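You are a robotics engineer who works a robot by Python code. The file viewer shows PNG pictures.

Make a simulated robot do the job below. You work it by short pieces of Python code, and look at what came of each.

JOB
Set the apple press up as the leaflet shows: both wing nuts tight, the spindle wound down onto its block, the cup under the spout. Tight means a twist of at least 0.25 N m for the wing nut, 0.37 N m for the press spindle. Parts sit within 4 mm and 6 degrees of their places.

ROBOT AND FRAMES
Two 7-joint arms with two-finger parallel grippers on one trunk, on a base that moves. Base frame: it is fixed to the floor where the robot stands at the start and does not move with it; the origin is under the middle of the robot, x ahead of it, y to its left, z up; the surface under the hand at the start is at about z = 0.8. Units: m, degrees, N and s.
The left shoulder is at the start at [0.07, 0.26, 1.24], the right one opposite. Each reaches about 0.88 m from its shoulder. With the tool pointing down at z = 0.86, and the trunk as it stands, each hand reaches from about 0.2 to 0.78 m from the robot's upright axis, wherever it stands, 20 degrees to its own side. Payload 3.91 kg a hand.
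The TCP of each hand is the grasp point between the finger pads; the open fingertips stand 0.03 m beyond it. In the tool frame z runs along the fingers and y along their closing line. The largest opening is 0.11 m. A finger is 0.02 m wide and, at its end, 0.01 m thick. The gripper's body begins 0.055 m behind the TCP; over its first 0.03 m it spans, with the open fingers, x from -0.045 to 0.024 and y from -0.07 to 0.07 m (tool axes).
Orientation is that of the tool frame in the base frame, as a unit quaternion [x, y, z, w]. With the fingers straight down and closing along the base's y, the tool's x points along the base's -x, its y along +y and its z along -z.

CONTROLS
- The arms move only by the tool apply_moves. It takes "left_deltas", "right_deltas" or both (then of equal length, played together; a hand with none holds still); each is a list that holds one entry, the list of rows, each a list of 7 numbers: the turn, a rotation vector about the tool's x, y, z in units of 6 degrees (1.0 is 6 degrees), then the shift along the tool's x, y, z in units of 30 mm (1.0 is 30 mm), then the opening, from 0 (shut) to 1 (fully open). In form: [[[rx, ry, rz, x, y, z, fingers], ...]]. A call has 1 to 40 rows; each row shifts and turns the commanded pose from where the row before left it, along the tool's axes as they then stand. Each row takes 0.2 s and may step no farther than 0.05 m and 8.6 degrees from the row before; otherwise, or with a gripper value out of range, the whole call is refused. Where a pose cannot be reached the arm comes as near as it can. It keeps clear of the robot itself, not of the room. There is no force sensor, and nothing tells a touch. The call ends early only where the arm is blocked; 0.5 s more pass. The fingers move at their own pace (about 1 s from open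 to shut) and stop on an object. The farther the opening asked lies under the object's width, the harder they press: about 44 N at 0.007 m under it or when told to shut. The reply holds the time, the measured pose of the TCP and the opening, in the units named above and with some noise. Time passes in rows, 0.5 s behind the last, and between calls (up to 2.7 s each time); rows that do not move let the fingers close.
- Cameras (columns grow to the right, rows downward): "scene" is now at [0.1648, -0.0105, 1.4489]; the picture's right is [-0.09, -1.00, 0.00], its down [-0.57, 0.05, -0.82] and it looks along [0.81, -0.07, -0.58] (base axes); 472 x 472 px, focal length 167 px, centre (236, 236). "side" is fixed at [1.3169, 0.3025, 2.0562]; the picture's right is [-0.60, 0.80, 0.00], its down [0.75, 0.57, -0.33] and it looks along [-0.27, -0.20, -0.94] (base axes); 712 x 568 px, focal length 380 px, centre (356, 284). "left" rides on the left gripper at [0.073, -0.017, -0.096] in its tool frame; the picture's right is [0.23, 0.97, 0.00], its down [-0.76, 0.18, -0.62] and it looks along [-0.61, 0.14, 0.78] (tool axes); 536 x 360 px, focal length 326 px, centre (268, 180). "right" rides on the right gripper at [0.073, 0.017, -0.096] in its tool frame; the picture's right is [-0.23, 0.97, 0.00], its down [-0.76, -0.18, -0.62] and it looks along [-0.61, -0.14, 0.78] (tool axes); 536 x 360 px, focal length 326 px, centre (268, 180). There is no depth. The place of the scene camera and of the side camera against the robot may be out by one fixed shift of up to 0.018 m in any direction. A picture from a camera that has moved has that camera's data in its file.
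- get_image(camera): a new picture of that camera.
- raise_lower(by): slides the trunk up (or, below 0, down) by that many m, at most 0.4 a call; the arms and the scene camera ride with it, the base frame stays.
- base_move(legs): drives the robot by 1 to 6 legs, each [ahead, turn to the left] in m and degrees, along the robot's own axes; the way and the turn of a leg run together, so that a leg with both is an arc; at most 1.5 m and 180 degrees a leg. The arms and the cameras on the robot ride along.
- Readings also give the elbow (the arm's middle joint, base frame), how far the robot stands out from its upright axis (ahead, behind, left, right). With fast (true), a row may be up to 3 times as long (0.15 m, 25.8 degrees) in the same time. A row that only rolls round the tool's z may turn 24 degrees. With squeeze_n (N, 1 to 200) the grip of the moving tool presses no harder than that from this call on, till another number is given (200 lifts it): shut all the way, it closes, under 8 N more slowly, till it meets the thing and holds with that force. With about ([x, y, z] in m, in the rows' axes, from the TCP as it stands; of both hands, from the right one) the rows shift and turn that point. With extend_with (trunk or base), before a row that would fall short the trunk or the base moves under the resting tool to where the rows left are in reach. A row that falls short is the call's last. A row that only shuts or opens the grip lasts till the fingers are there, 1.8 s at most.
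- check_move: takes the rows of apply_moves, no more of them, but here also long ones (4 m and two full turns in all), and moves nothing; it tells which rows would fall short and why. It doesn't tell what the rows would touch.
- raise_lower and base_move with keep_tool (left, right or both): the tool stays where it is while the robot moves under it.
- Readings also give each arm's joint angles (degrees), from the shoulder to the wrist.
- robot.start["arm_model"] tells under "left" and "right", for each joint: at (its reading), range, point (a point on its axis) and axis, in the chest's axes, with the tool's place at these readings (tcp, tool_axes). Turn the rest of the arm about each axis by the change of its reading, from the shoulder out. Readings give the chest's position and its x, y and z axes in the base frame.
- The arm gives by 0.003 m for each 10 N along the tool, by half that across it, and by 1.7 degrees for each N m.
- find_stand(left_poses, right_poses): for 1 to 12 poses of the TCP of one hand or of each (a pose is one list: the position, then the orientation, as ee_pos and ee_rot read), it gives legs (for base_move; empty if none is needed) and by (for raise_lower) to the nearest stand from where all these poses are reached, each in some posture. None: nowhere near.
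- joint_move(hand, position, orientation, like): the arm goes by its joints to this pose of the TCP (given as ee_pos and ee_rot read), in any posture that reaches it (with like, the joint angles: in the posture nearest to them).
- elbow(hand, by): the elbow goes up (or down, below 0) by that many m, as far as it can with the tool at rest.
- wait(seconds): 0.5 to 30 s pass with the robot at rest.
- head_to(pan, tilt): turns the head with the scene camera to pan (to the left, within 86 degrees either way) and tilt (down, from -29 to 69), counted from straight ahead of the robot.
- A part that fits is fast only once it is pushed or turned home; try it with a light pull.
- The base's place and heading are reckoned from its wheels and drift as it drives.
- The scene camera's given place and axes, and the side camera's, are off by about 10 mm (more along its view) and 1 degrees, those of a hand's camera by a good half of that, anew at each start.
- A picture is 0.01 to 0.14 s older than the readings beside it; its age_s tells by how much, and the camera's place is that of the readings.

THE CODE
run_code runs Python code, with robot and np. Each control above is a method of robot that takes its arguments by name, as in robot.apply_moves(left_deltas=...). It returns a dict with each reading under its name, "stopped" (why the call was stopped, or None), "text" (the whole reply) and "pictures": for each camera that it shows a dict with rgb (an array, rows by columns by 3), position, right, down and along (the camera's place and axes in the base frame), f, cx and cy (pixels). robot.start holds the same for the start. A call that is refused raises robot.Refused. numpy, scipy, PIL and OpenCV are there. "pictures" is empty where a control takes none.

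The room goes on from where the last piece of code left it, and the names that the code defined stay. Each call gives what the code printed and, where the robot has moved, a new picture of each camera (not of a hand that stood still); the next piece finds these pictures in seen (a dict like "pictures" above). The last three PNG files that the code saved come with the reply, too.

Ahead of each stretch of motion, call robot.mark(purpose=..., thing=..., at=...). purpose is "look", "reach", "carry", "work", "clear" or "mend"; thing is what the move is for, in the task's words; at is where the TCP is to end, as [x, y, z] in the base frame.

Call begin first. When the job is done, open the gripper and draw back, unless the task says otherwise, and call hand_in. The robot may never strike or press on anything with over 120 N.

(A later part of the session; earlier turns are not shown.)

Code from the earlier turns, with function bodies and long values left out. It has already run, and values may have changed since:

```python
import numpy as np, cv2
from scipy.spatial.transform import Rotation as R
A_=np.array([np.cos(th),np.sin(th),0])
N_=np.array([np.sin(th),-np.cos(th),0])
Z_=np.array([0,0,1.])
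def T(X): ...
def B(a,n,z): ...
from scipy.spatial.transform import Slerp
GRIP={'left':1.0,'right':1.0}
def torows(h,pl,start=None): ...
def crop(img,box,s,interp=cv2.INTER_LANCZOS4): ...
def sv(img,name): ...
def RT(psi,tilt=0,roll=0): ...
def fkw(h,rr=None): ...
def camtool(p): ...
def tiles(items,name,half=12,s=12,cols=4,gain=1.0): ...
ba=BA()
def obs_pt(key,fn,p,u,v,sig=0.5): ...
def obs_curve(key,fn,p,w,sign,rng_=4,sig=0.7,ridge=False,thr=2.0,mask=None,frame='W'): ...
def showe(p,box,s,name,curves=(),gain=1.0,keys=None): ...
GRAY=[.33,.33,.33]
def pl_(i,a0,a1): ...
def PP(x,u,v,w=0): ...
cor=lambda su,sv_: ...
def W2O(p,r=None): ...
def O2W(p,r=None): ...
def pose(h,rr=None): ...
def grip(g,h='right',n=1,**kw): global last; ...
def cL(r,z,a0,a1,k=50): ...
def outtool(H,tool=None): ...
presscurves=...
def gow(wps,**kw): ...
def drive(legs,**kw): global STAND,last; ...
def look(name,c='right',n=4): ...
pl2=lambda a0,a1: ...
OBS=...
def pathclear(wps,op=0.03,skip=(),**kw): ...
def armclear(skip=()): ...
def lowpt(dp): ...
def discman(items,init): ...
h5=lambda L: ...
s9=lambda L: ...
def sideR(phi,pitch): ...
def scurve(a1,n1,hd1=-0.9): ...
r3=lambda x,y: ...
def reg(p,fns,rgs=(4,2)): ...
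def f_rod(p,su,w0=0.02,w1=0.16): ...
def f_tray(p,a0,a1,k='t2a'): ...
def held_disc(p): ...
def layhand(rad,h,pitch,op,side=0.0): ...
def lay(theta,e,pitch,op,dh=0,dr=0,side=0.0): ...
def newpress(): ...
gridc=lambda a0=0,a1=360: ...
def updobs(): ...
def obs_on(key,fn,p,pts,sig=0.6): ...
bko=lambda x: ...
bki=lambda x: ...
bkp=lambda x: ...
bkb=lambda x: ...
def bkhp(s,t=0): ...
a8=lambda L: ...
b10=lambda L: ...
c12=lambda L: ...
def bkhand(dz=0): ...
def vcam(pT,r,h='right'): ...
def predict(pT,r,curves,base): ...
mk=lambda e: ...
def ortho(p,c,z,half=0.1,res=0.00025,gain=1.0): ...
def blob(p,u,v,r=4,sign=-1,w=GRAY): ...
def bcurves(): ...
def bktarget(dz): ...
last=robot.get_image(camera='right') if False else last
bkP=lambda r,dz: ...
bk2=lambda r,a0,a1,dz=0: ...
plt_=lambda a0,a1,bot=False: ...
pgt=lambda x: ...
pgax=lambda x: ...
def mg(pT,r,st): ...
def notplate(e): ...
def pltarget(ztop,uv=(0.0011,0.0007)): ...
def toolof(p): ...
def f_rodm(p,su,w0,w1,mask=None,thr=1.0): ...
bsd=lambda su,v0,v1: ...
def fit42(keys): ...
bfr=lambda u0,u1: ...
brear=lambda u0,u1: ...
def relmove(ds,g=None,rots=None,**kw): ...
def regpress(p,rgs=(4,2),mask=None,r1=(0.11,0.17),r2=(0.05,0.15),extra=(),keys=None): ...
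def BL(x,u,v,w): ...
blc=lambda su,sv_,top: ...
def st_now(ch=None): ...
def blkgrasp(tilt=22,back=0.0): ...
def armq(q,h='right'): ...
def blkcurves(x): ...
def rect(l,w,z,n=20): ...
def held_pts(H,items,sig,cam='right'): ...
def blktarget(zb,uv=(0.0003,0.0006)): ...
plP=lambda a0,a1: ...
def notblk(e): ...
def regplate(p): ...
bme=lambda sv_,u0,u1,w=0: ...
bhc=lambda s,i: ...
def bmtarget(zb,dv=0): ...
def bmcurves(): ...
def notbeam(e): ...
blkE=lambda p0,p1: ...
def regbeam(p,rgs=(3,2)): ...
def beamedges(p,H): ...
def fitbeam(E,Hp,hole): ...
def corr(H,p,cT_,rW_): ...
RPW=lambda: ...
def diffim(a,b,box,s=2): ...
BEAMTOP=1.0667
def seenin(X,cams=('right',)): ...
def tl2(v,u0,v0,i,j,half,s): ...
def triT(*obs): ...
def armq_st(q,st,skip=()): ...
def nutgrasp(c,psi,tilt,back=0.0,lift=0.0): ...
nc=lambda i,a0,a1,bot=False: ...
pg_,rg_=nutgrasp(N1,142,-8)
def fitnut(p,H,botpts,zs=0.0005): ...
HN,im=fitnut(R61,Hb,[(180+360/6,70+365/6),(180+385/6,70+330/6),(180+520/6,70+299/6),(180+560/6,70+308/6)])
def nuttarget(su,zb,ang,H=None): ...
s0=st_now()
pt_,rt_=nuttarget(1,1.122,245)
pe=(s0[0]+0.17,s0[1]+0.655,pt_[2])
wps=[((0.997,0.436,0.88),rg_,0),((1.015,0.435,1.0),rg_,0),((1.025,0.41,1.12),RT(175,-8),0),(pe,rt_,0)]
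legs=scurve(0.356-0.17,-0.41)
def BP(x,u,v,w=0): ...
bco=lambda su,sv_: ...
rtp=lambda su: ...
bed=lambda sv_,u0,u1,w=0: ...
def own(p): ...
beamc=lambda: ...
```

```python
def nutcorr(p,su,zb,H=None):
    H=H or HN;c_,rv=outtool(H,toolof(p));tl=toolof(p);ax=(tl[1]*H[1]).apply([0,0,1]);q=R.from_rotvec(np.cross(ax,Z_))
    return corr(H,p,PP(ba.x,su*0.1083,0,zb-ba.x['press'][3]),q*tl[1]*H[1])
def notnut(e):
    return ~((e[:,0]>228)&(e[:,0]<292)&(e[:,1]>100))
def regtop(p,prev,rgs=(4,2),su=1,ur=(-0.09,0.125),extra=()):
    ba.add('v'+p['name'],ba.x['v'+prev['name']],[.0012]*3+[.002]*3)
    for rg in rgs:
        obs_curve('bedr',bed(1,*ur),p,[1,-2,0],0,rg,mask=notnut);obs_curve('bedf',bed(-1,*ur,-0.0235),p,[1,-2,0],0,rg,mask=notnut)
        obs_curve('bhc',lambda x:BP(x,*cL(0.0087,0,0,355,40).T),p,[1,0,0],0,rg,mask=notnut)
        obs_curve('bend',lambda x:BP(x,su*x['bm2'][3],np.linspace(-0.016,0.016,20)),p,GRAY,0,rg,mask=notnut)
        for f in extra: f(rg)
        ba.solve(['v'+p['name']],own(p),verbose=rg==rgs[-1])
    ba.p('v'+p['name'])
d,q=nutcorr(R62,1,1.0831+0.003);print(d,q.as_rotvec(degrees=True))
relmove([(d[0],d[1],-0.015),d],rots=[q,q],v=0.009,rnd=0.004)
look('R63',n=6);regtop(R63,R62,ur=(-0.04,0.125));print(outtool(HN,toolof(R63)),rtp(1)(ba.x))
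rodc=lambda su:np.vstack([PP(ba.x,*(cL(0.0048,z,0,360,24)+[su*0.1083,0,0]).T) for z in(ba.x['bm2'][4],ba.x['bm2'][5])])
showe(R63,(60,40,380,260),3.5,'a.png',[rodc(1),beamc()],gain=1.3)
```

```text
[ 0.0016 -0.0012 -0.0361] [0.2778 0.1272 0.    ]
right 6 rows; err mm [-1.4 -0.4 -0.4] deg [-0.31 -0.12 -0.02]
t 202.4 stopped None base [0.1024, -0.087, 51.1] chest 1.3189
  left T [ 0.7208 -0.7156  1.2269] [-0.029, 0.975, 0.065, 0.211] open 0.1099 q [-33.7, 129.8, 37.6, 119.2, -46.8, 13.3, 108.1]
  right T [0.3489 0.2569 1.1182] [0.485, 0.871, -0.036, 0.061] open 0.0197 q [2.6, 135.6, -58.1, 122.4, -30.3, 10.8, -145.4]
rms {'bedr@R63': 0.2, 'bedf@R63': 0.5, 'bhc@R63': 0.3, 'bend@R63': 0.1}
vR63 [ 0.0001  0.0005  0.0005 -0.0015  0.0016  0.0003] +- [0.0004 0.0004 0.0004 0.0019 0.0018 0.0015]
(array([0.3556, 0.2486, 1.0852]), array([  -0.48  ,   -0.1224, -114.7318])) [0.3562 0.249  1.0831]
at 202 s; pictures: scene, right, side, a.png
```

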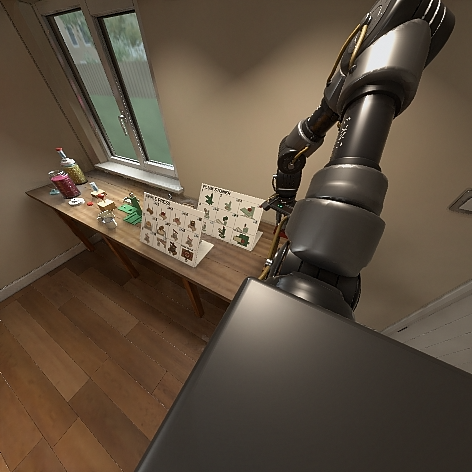

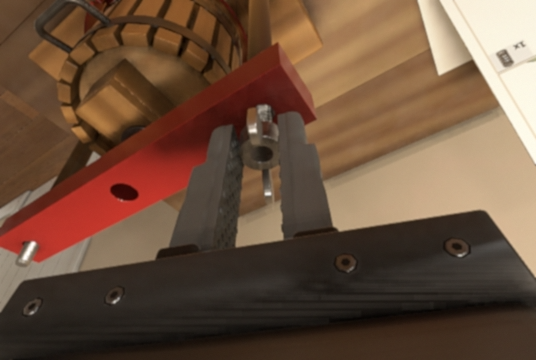

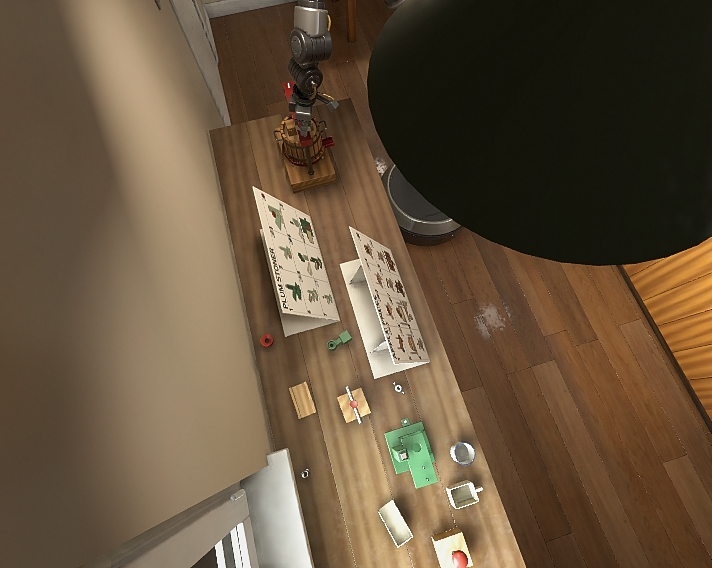

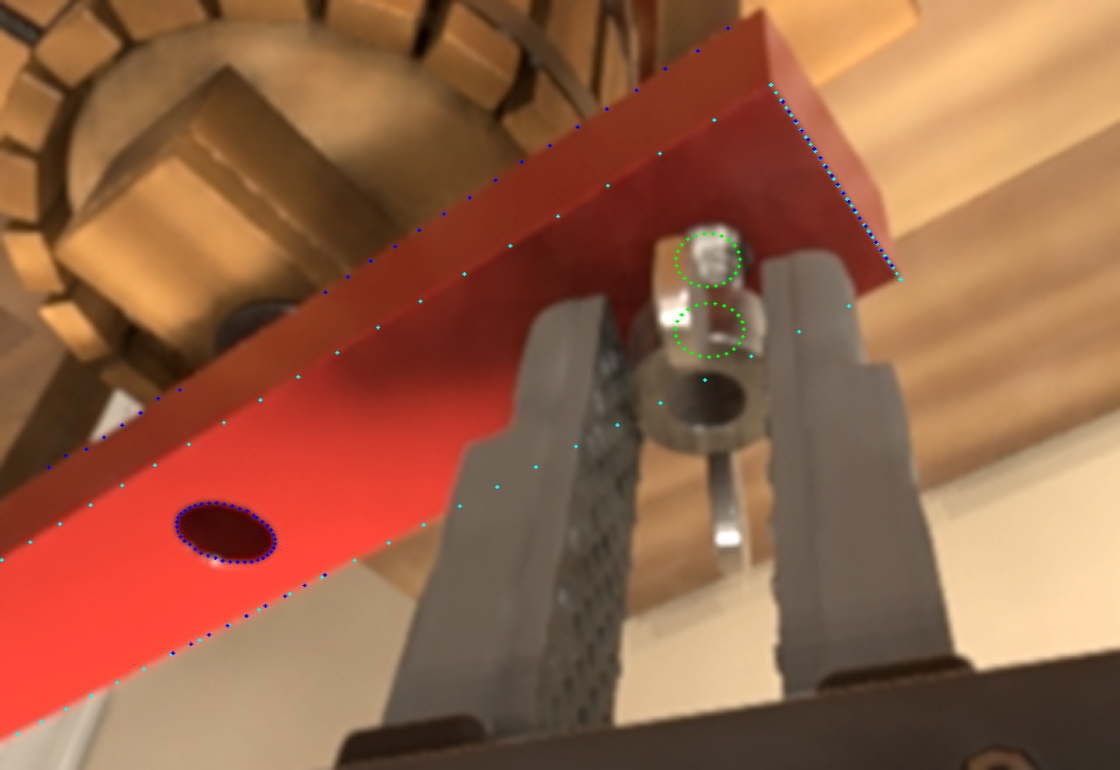

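```python
d,q=nutcorr(R63,1,1.0831-0.003);print(d,q.as_rotvec(degrees=True))
relmove([(d[0],d[1],-0.001),d],rots=[q,q],v=0.002,rnd=0)
look('R64',n=6);regtop(R64,R63,ur=(-0.04,0.125));print(outtool(HN,toolof(R64)),rtp(1)(ba.x))
sv(np.hstack([showe(R64,(220,80,310,215),6,None,[rodc(1)],gain=1.5),diffim(R63,R64,(220,80,310,215),6)]),'a.png')
```

```text
[ 0.0004  0.0005 -0.0051] [ 0.4096  0.0762 -0.    ]
right 5 rows; err mm [0.5 0.6 4.2] deg [ 0.02 -0.34  0.01]
t 203.6 stopped None base [0.1024, -0.087, 51.1] chest 1.319
  left T [ 0.7202 -0.7169  1.2276] [-0.029, 0.975, 0.065, 0.211] open 0.1099 q [-33.7, 129.8, 37.6, 119.2, -46.7, 13.3, 108.1]
  right T [0.3496 0.2565 1.1179] [0.486, 0.871, -0.032, 0.061] open 0.0197 q [3.0, 135.2, -58.5, 122.0, -30.0, 10.7, -145.8]
rms {'bedr@R64': 0.2, 'bedf@R64': 0.5, 'bhc@R64': 0.2, 'bend@R64': 0.1}
vR64 [-0.0004 -0.0007  0.0006 -0.001   0.0014  0.0002] +- [0.0003 0.0004 0.0004 0.0019 0.0018 0.0015]
(array([0.3562, 0.2496, 1.0842]), array([   0.1071,   -0.4423, -114.6873])) [0.3562 0.249  1.0831]
at 204 s; pictures: scene, side, a.png
```

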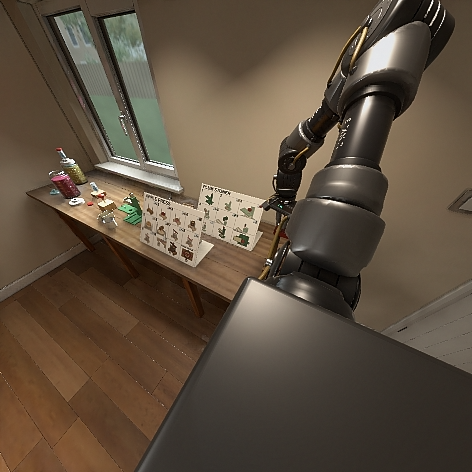

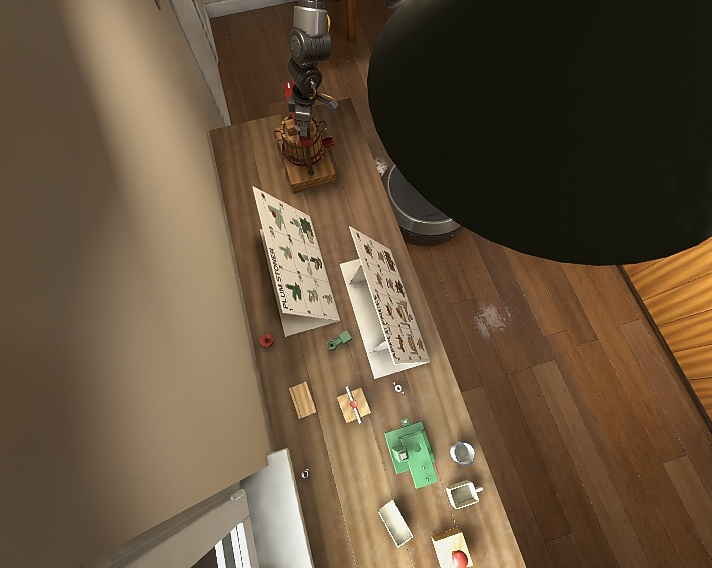

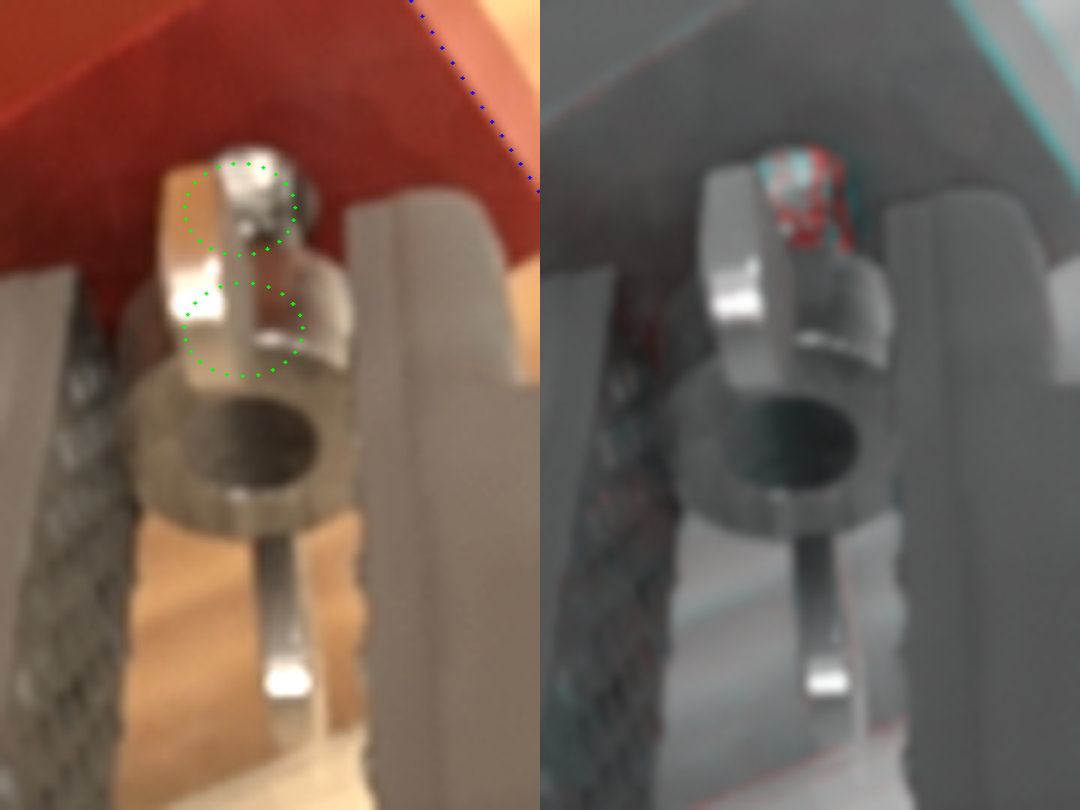

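```python
def screwrows(deg,dz,a_t,c_t,step=8.3,g=0.0,ramp=True):
    """deg>0: clockwise seen from above; a_t: the up axis in the tool; c_t: a point of it; dz: rise"""
    n=int(np.ceil(abs(deg)/step+(1 if ramp and abs(deg)>step else 0)));w=np.ones(n)
    if ramp and n>2: w[0]=w[-1]=0.5
    w/=w.sum();rows=[]
    for k in w:
        rv=-a_t*np.radians(deg*k);t=c_t-R.from_rotvec(rv).apply(c_t)+a_t*dz*k
        rows.append([*map(float,np.degrees(rv)/6),*map(float,t/0.03),float(g)])
    return rows
def psi_now(r=None):
    r=r or O2W(*pose('right'))[1];y=r.apply([0,1,0]);return (np.degrees(np.arctan2(-(y@N_),y@A_))-90)%360
def dorows(rows,check=True,**kw):
    global last
    for i in range(0,len(rows),40):
        if check:
            t=robot.check_move(right_deltas=[rows[i:i+40]])['text']
            if 'every row' not in t: print('NOT RUN',t);return False
        last=robot.apply_moves(right_deltas=[rows[i:i+40]],**kw)
        if last['stopped']: print('STOPPED',last['stopped']);break
    GRIP['right']=rows[-1][-1];p,r=O2W(*pose('right'))
    print(len(rows),'rows T',T(p),'psi',round(psi_now(),2),'open',last['right_opening'],'q',last['right_joint angles'],'t',last['time']);return True
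tl=toolof(R64);AX=tl[1].inv().apply(Z_);CX=HN[0].copy();print(AX,CX,psi_now(),T(O2W(pose('right')[0])))
robot.mark(purpose='work',thing='wing nut',at=[float(v) for v in W2O(B(0.3562,0.249,1.10))])
dorows(screwrows(120,0.0,AX,CX))
print(outtool(HN))
look('R65',n=6)
showe(R65,(100,0,460,240),3,'a.png',[rodc(1),beamc()],gain=1.3)
```

```text
[-0.1422  0.0043 -0.9898] [-0.0007  0.0002  0.0335] 249.68725594302 [0.3585 0.242  1.1176]
16 rows T [0.3593 0.2521 1.114 ] psi 129.79 open 0.0197 q [11.1, 126.4, -55.5, 108.4, -46.2, 30.0, -36.5] t 207.1
(array([0.3556, 0.2475, 1.081 ]), array([  0.7626,  -0.8884, 125.3259]))
at 207 s; pictures: scene, right, side, a.png
```

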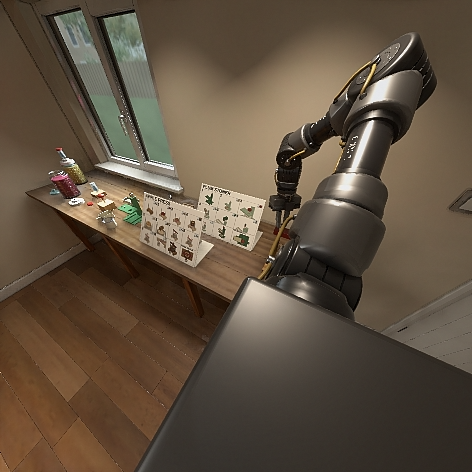

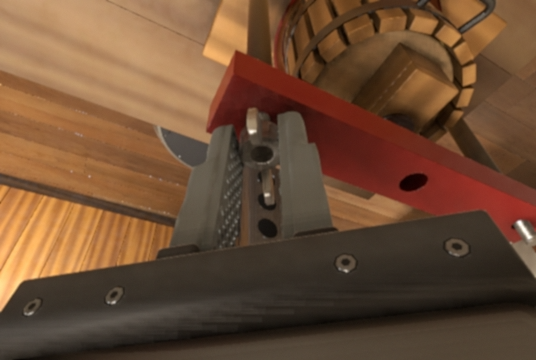

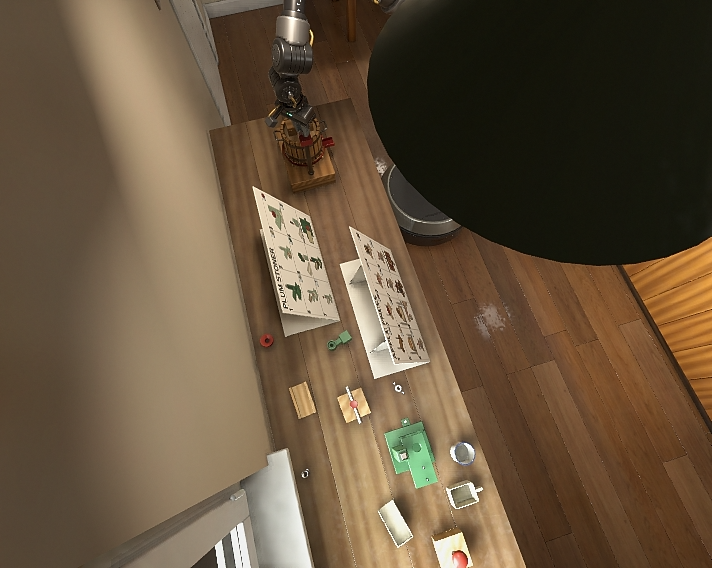

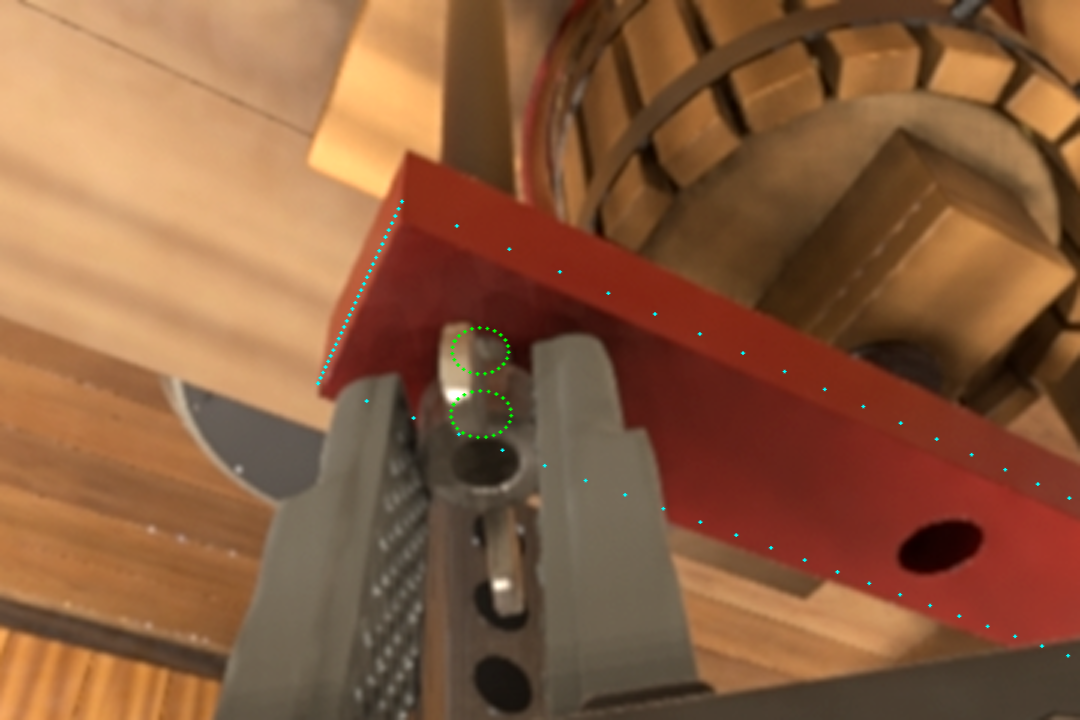

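```python
def regtop2(p,pts,su=1,ur=(-0.04,0.125),near=1,sig=(.004,.006)):
    """near: which long side of the beam faces the camera"""
    ba.add('v'+p['name'],np.zeros(6),[sig[0]]*3+[sig[1]]*3)
    for i,(fn,u,v) in enumerate(pts): obs_pt(f'man{i}',fn,p,u,v,1.0)
    if pts: ba.solve(['v'+p['name']],own(p),verbose=False)
    for rg in(3,2):
        obs_curve('bedr',bed(-near,*ur),p,[1,-2,0],0,rg,mask=notnut);obs_curve('bedf',bed(near,*ur,-0.0235),p,[1,-2,0],0,rg,mask=notnut)
        obs_curve('bhc',lambda x:BP(x,*cL(0.0087,0,0,355,40).T),p,[1,0,0],0,rg,mask=notnut)
        obs_curve('bend',lambda x:BP(x,su*x['bm2'][3],np.linspace(-0.016,0.016,20)),p,GRAY,0,rg,mask=notnut)
        obs_curve('bk2i',bk2(0.0604,near*20,near*120),p,GRAY,0,rg)
        ba.solve(['v'+p['name']],own(p),verbose=rg==2)
    ba.p('v'+p['name'])
regtop2(R65,[(lambda x:BP(x,0,0),100+941/3,547/3),(bco(1,1),100+404/3,222/3),(bco(1,-1),100+321/3,395/3),(cor(1,-1),100+308/3,163/3)])
print(outtool(HN,toolof(R65)),rtp(1)(ba.x))
im=showe(R65,(0,0,536,260),2.4,'a.png',[rodc(1),beamc(),pl_(0,0.38,0.7)(ba.x),presscurves(ba.x)[0]],gain=1.3)
sv(np.hstack([crop(np.clip(v['rgb']*1.6,0,255).astype(np.uint8),(220,90,310,215),6) for v in(R64,R65)]),'b.png')
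```

```text
rms {'man0@R65': 0.2, 'man1@R65': 0.7, 'man2@R65': 1.1, 'man3@R65': 0.4, 'bedr@R65': 0.5, 'bedf@R65': 0.6, 'bhc@R65': 0.3, 'bend@R65': 0.5, 'bk2i@R65': 0.5}
vR65 [-0.0001 -0.0044 -0.002  -0.0111  0.0034 -0.0038] +- [0.0005 0.0005 0.0004 0.0024 0.0026 0.0018]
(array([0.3559, 0.2507, 1.0798]), array([  1.4309,  -1.5047, 125.5731])) [0.3562 0.249  1.0831]
at 207 s; pictures: a.png, b.png
```

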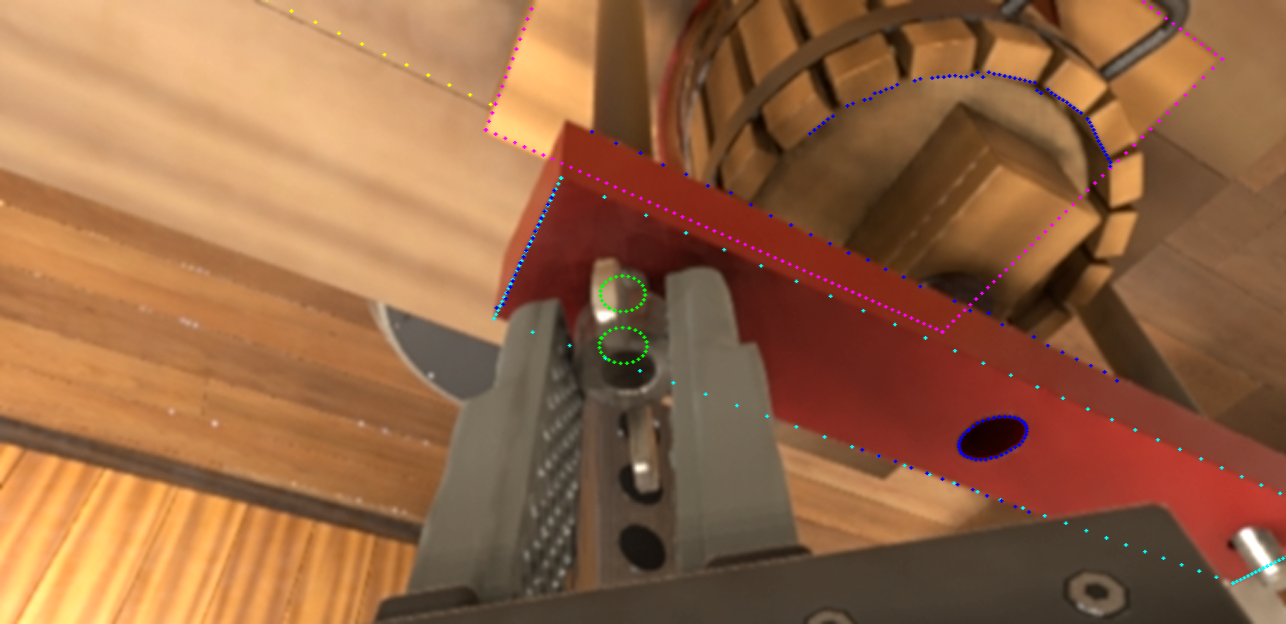

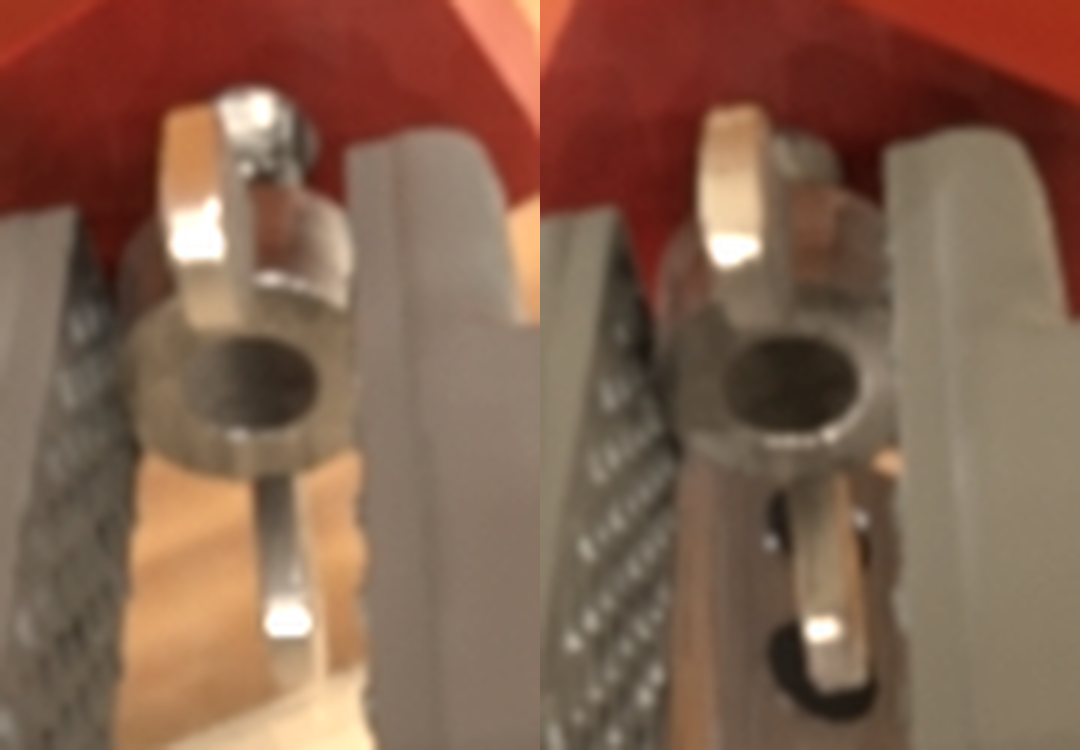

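```python
def shiftrows(rows,H,q,d):
    """spread an extra turn q (world, about the held point H[0]) and shift d (table coords) over the first rows"""
    p,r=O2W(*pose('right'));pl=[];p0,r0=p.copy(),r
    for row in rows:
        p=p+r.apply(np.array(row[3:6])*0.03);r=r*R.from_rotvec(np.radians(np.array(row[:3])*6));pl.append((p,r,row[6]))
    return pl
def cone(deg,dz,H,level=0.0,d=(0,0),step=8.2,g=0):
    p,r=O2W(*pose('right'));c0=p+r.apply(H[0]);ax=(r*H[1]).apply([0,0,1]);rv=np.cross(ax,Z_)*level
    n=int(np.ceil(abs(deg)/step+1));w=np.ones(n);w[0]=w[-1]=0.5;s=np.cumsum(w)/w.sum();pl=[]
    for k in s:
        kk=min(1,k*3);rr=R.from_euler('z',-deg*k,degrees=True)*R.from_rotvec(rv*kk)*r;c_=c0+Z_*dz*k+(A_*d[0]+N_*d[1])*kk
        pl.append((*W2O(c_-rr.apply(H[0]),rr),g))
    return torows('right',pl)
z0=outtool(HN)[0][2]
dorows(cone(170,-0.004,HN,level=1.0))
print(outtool(HN),z0)
look('R66',n=6)
showe(R66,(100,0,460,240),3,'a.png',[rodc(1),beamc()],gain=1.3)
```

```text
22 rows T [0.351  0.2429 1.1106] psi 319.61 open 0.0197 q [41.5, 126.3, -66.7, 121.6, -54.7, 7.4, 135.1] t 211.9
(array([0.3552, 0.2461, 1.0776]), array([  0.0676,   0.0722, -44.8525])) 1.081018502322446
at 212 s; pictures: scene, right, side, a.png
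```

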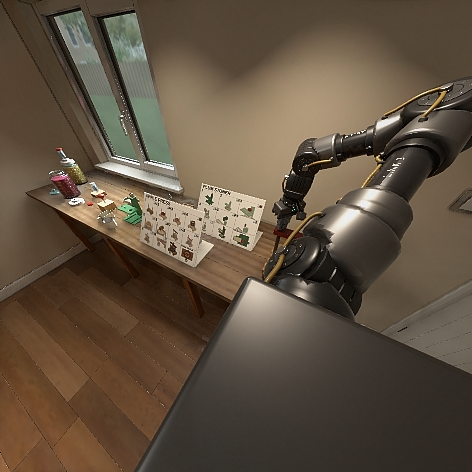

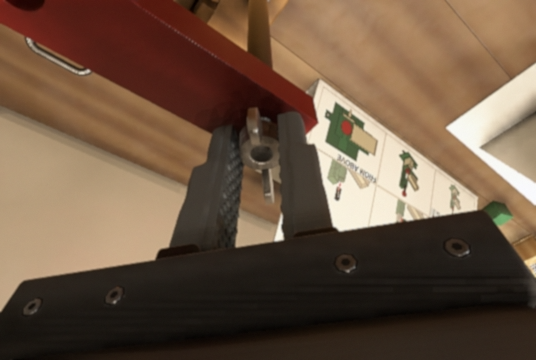

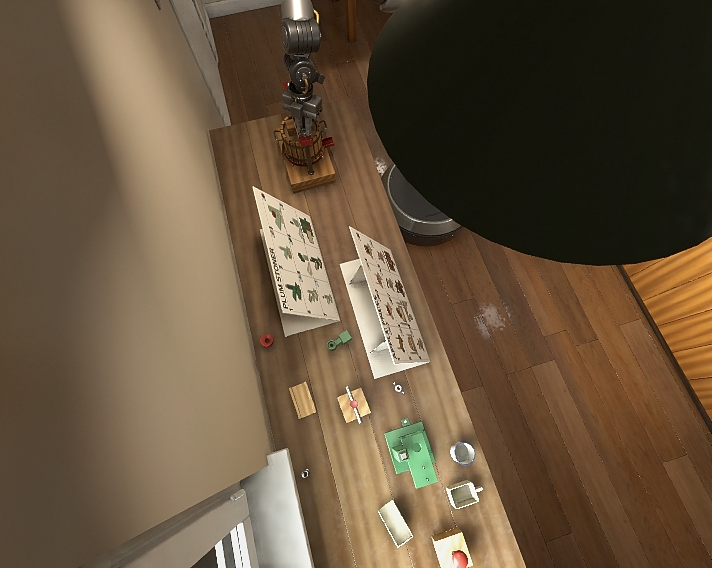

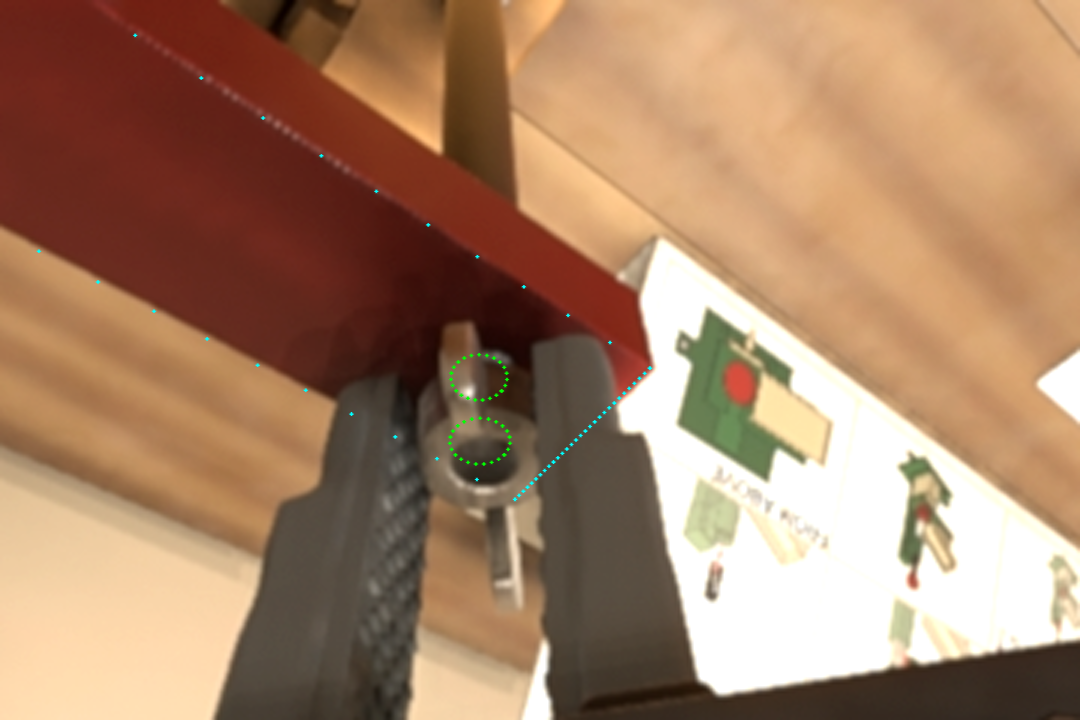

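```python
def swingback(cT_,psi1,zb,g=0.62,tip=0.0035,step=23):
    """open, then turn the hand back (anticlockwise) to psi1, upright over cT_"""
    p,r=O2W(*pose('right'));ps=psi_now(r);dpsi=(psi1-ps)%360
    r1=RT(psi1);p1=B(cT_[0],cT_[1],zb+tip+0.03)
    r0u=RT(ps);tilt=np.degrees((r0u.inv()*r).magnitude());rows=[]
    n0=int(np.ceil(tilt/7.5)) if tilt>1.5 else 1
    pl=[(p+(p1-p)*k,Slerp([0,1],R.concatenate([r,r0u]))(k),g) for k in np.arange(1,n0+1)/n0]
    rows=torows('right',[(*W2O(a,b),c_) for a,b,c_ in pl])
    return rows,rollrows(-dpsi,0,g,step)
def rollrows(deg,dz,g,step=23):
    n=int(np.ceil(abs(deg)/step+(1 if abs(deg)>step else 0)));w=np.ones(n)
    if n>2: w[0]=w[-1]=0.5
    w/=w.sum();return [[0,0,float(deg*k/6),0,0,float(-dz*k/0.03),float(g)] for k in w]
grip(0.62)
c_=outtool(HN)[0]
a_,b_=swingback((0.3556,0.2475),150,c_[2]);print(np.round(a_,2),np.round(b_[:2],2))
print(robot.check_move(right_deltas=[a_+b_])['text'])
try: print(robot.check_move(right_deltas=[rollrows(-60,0.001,0.62)])['text'])
except Exception as e: print(e)
```

```text
opening 0.0687 stopped None T [0.3519 0.2438 1.1097]
[[-0.01  0.68  0.   -0.09 -0.01  0.    0.62]
 [-0.01  0.68  0.   -0.09 -0.01 -0.    0.62]] [[ 0.    0.   -1.76  0.    0.    0.    0.62]
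 [ 0.    0.   -3.53  0.    0.    0.    0.62]]
every row is in reach
every row is in reach
at 213 s; pictures: scene, right, side
```

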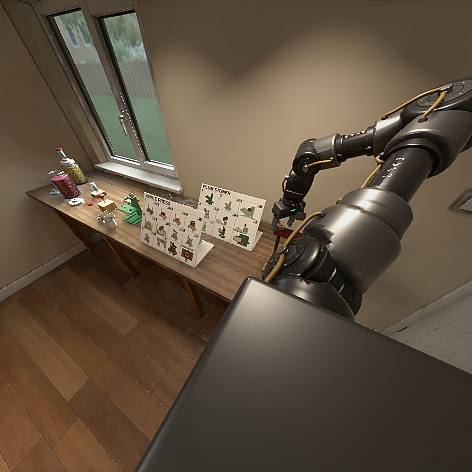

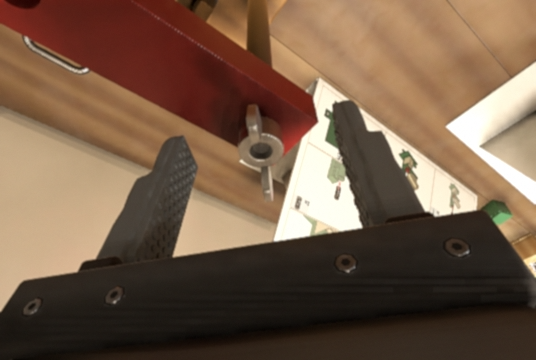

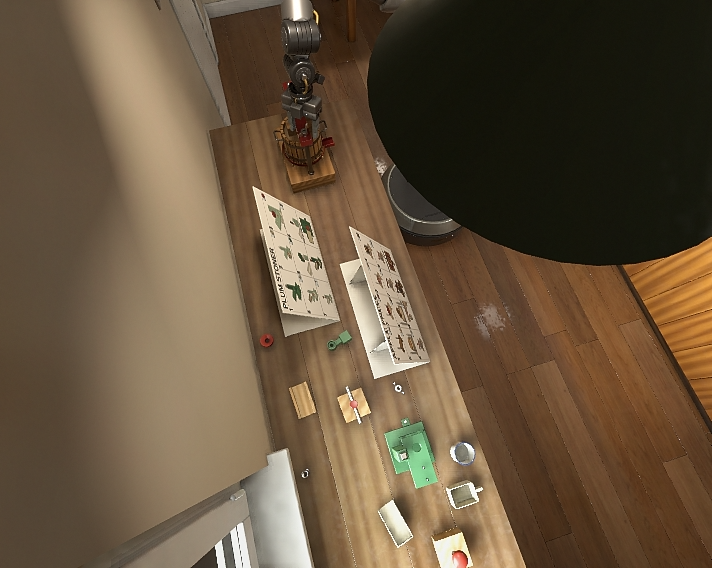

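```python
dorows(a_+b_)
look('R67',n=6)
showe(R67,(100,0,460,240),3,'a.png',[rodc(1),beamc()],gain=1.3)
```

```text
12 rows T [0.3554 0.2467 1.1096] psi 150.06 open 0.0687 q [19.4, 128.0, -60.5, 116.4, -43.7, 17.6, -53.6] t 215.8
at 216 s; pictures: scene, right, side, a.png
```

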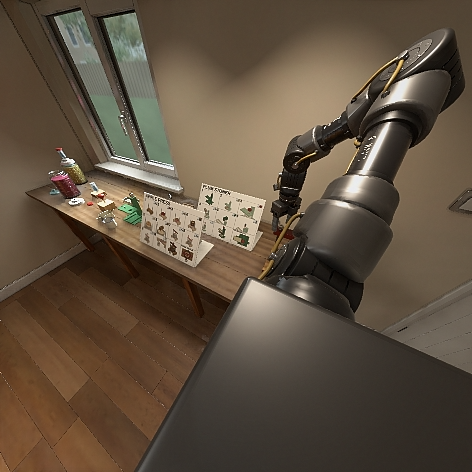

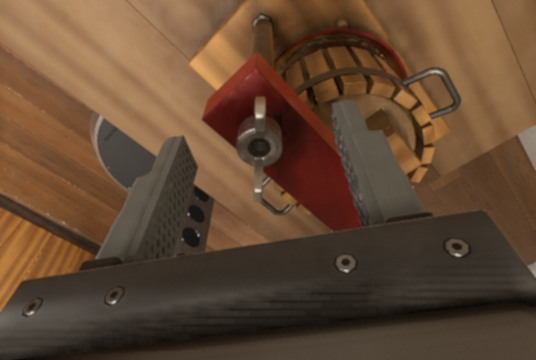

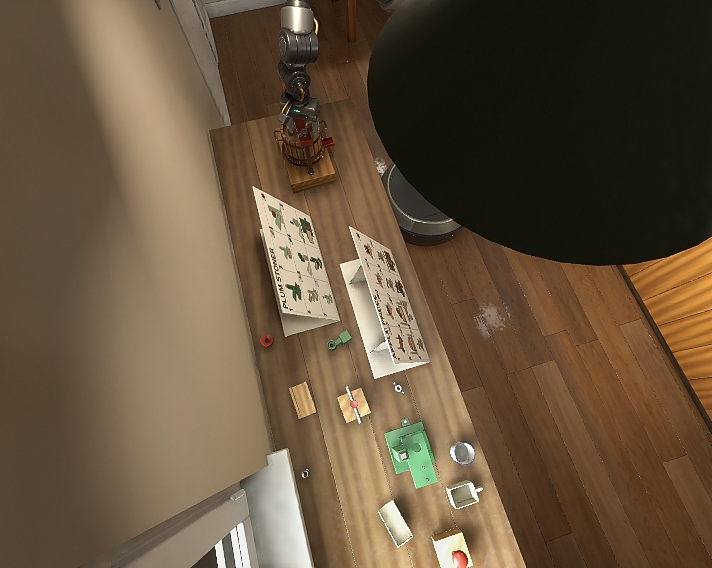

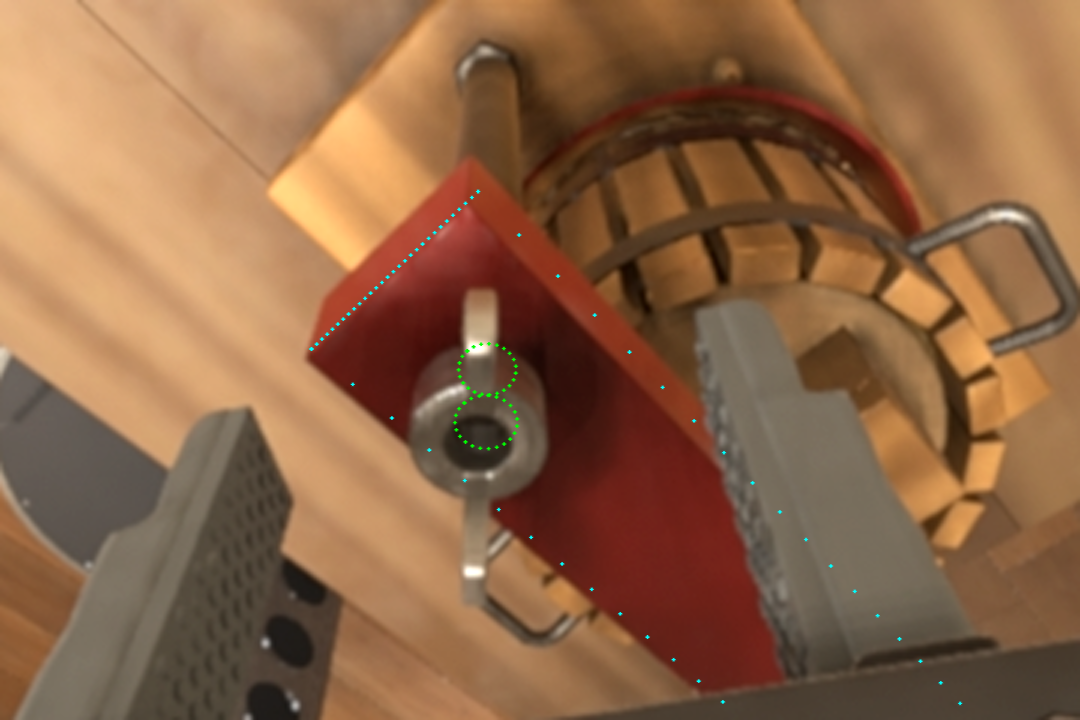

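```python
def notnut(e): return ~((e[:,0]>228)&(e[:,0]<292)&(e[:,1]>92))
def nutfit(p,su,z0,mask=None):
    ba.add('ntz',[0,0,z0],[.0003,.0003,.004]);c_=lambda r:(lambda x:PP(x,*(cL(r,x['ntz'][2]-x['press'][3],0,355,50)+[su*0.1083+x['ntz'][0],x['ntz'][1],0]).T))
    q=dict(p);q.pop('open',None)
    for rg in(4,2):
        obs_curve('nto',c_(0.0102),q,GRAY,0,rg,thr=3,mask=mask);obs_curve('nti',c_(0.005),q,GRAY,0,rg,thr=3)
        ba.solve(['ntz','v'+p['name']],own(p),verbose=rg==2)
    ba.p('ntz');tl=toolof(p);X=B(*PP(ba.x,su*0.1083+ba.x['ntz'][0],ba.x['ntz'][1],ba.x['ntz'][2]-ba.x['press'][3]))
    print('nut top in tool',tl[1].inv().apply(X-tl[0]),'up in tool',tl[1].inv().apply(Z_),'gap under nut',ba.x['ntz'][2]-0.0124-BEAMTOP)
    for k in('nto','nti'): ba.obs.pop(k+'@'+p['name'],None)
    return [c_(0.0102)(ba.x),c_(0.005)(ba.x)],tl[1].inv().apply(X-tl[0])
regtop2(R67,[(bco(1,1),100+469/3,207/3),(bco(1,-1),100+306/3,357/3),(cor(1,-1),100+268/3,193/3),(cor(-1,1),100+1050/3,392/3)],ur=(0.03,0.125))
cv_,nt=nutfit(R67,1,1.089)
showe(R67,(150,20,400,220),4,'a.png',cv_+[beamc(),presscurves(ba.x)[0],pl_(0,0.38,0.7)(ba.x)],gain=1.3)
```

```text
none bhc@R67
none bhc@R67
rms {'man0@R67': 0.8, 'man1@R67': 0.7, 'man2@R67': 0.4, 'man3@R67': 0.8, 'bedr@R67': 0.2, 'bedf@R67': 0.6, 'bend@R67': 0.6, 'bk2i@R67': 0.5}
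vR67 [ 0.002  -0.0018 -0.002  -0.0034 -0.0017 -0.0006] +- [0.0005 0.0005 0.0006 0.0027 0.0022 0.0025]
rms {'man0@R67': 1.0, 'man1@R67': 0.8, 'man2@R67': 1.0, 'man3@R67': 0.7, 'bedr@R67': 0.2, 'bedf@R67': 0.7, 'bend@R67': 0.6, 'bk2i@R67': 0.5, 'nto@R67': 0.6, 'nti@R67': 0.3}
ntz [0.0002 0.0005 1.0874] +- [0.0002 0.0002 0.0005]
nut top in tool [ 0.0009 -0.0002  0.0214] up in tool [-0.0047  0.0064 -1.    ] gap under nut 0.008284576693758705
at 216 s; pictures: a.png
```

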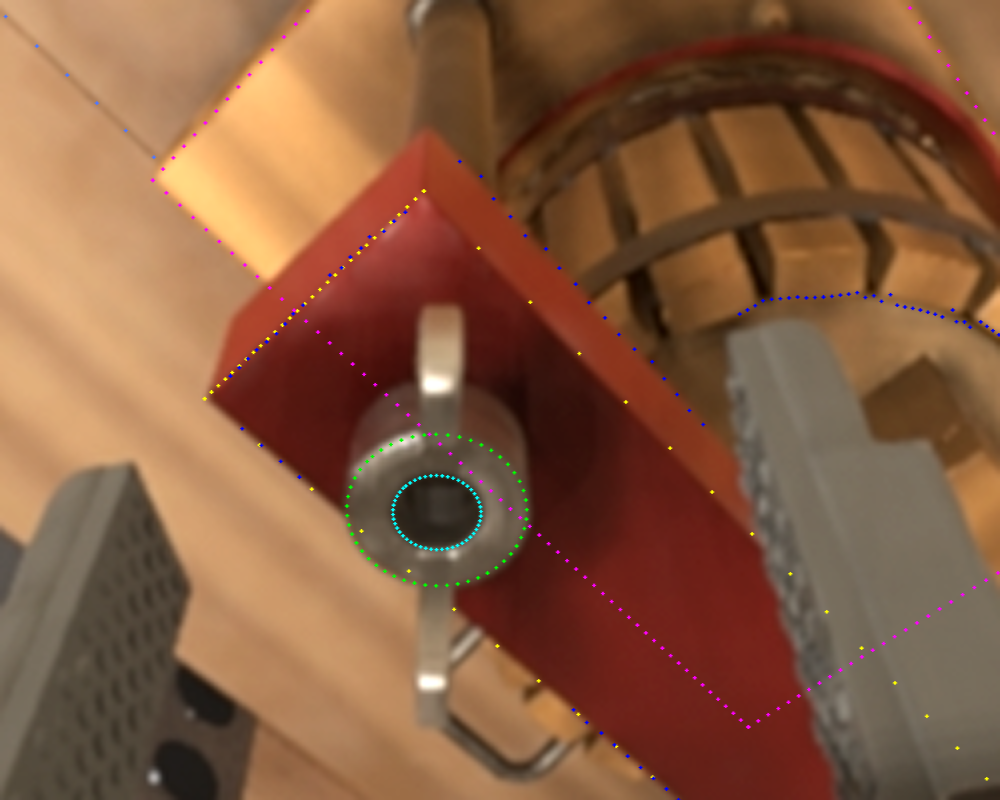

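```python
dorows([[0,0,0,0.0008/0.03,0,0,0.4]]);grip(0,squeeze_n=30)
za=T(O2W(pose('right')[0]))[2];psa=psi_now()
dorows(rollrows(150,-0.004,0,step=20))
print('dz',T(O2W(pose('right')[0]))[2]-za,'dpsi',(psa-psi_now())%360)
look('R68',n=6)
showe(R68,(100,0,460,240),3,'a.png',[rodc(1),beamc()],gain=1.3)
```

```text
1 rows T [0.3559 0.2469 1.1108] psi 150.01 open 0.0437 q [19.4, 128.1, -60.4, 116.3, -43.8, 17.7, -53.6] t 216.8
opening 0.0192 stopped None T [0.3567 0.2473 1.111 ]
9 rows T [0.3553 0.2464 1.1102] psi 359.88 open 0.0191 q [32.3, 123.5, -60.5, 115.3, -57.7, 15.7, 93.8] t 220.2
dz -0.000798716089492002 dpsi 150.24297514507577
at 220 s; pictures: scene, right, side, a.png
```

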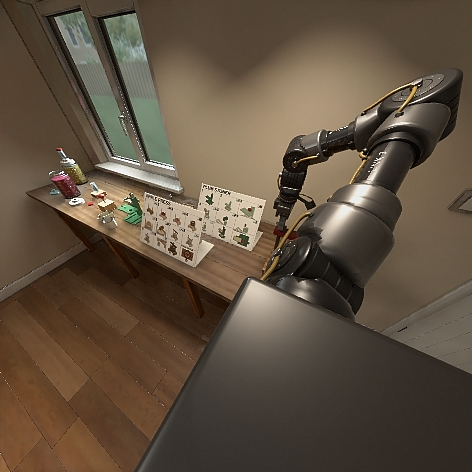

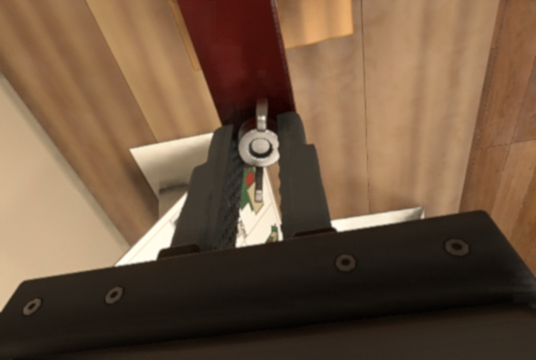

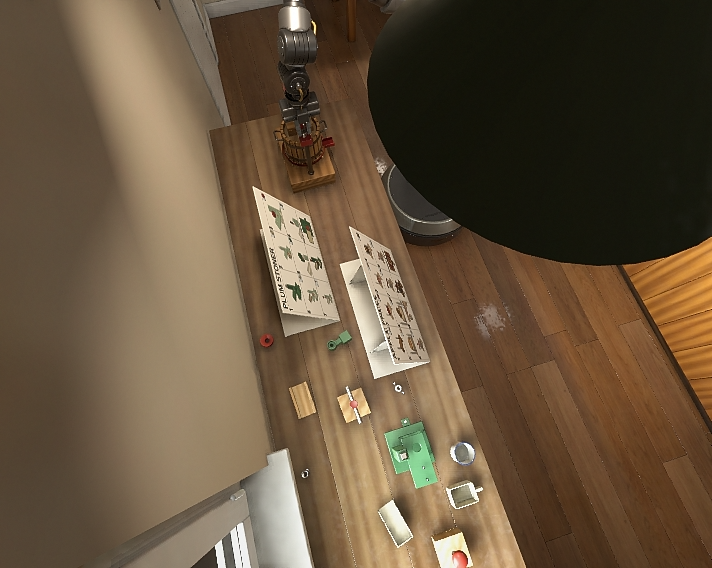

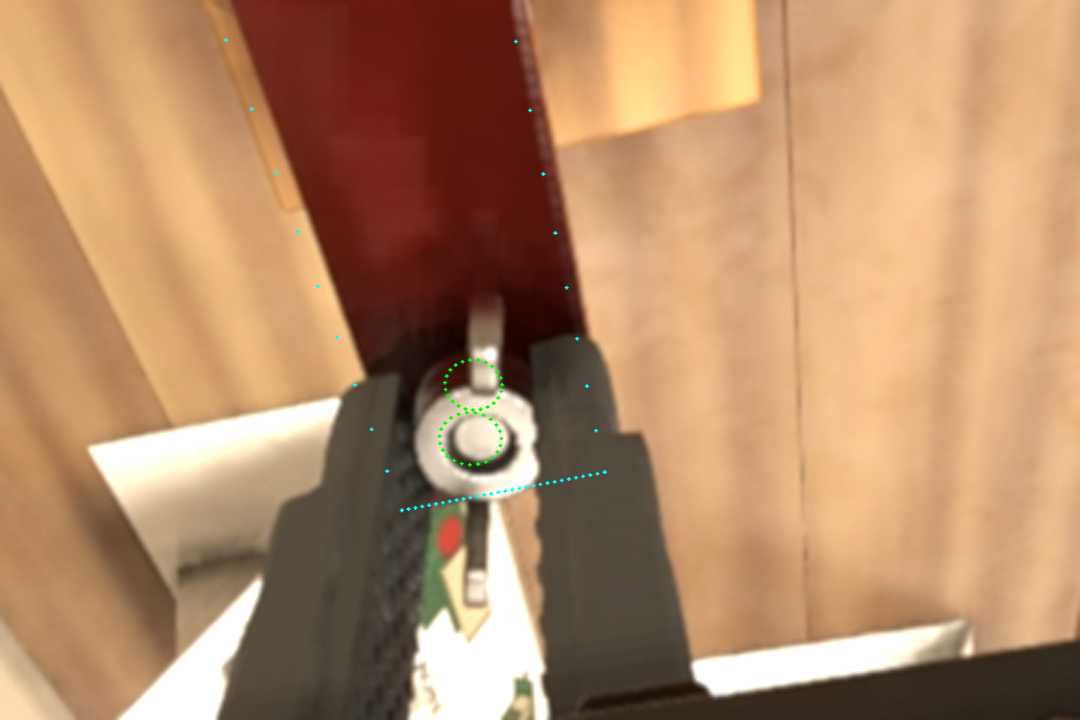

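```python
tiles([(R67,259.3,147.5,1.8),(R68,259.3,147.5,0.9)],'a.png',half=26,s=12,cols=2)
print(T(O2W(np.array(last['right_ee_pos']))),T(O2W(fkw('right',last)[0])),T(O2W(camtool(R68)[0])),T(O2W(camtool(R67)[0])),last['chest position'])
```

```text
[0.3553 0.2466 1.1101] [0.3553 0.2463 1.1102] [0.3561 0.2472 1.1081] [0.3553 0.2469 1.1088] [0.0992, -0.0842, 1.3197]
at 220 s; pictures: a.png
```

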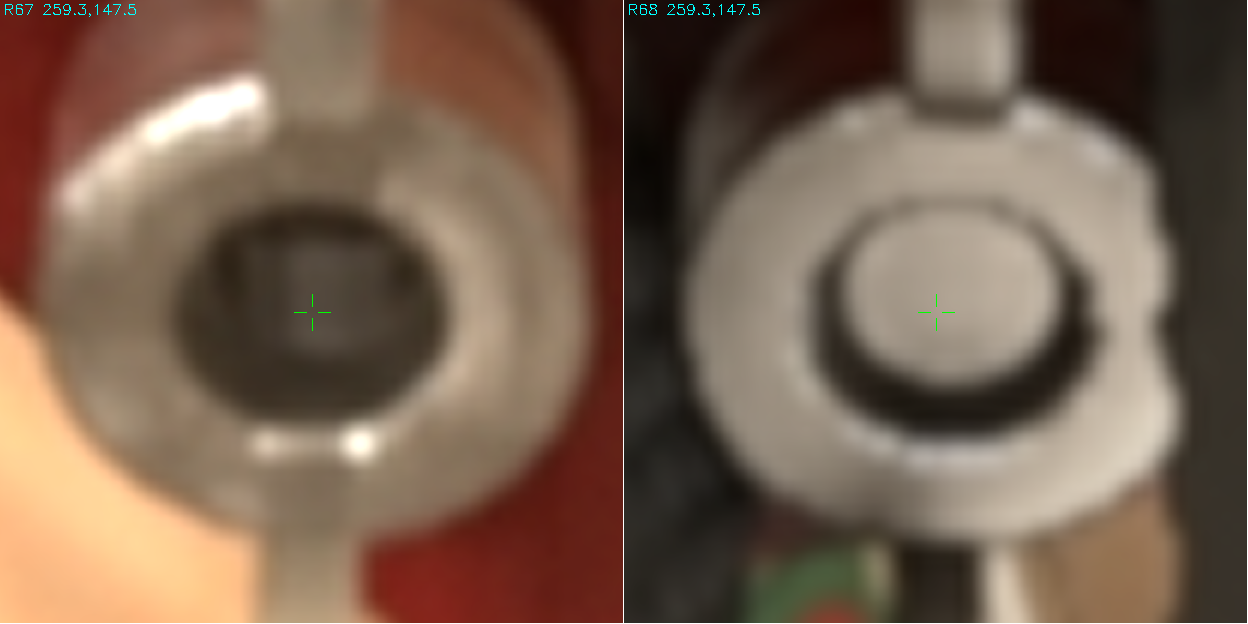

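```python
dorows(rollrows(68,0.0015,0,step=20))
look('R69',n=6)
grip(0.62)
dorows(rollrows(-328,0.0,0.62))
look('R70',n=6)
tiles([(R69,259.3,147.5,1.3),(R70,259.3,147.5,1.3)],'a.png',half=60,s=5,cols=2)
```

```text
5 rows T [0.3558 0.2458 1.1097] psi 291.79 open 0.019 q [37.5, 121.7, -60.8, 115.0, -63.0, 14.9, 161.1] t 221.5
opening 0.0683 stopped None T [0.3564 0.2482 1.1071]
16 rows T [0.356  0.2483 1.1088] psi 260.22 open 0.0683 q [9.7, 131.4, -62.0, 116.4, -31.7, 19.0, -161.7] t 226.1
at 226 s; pictures: scene, right, side, a.png
```

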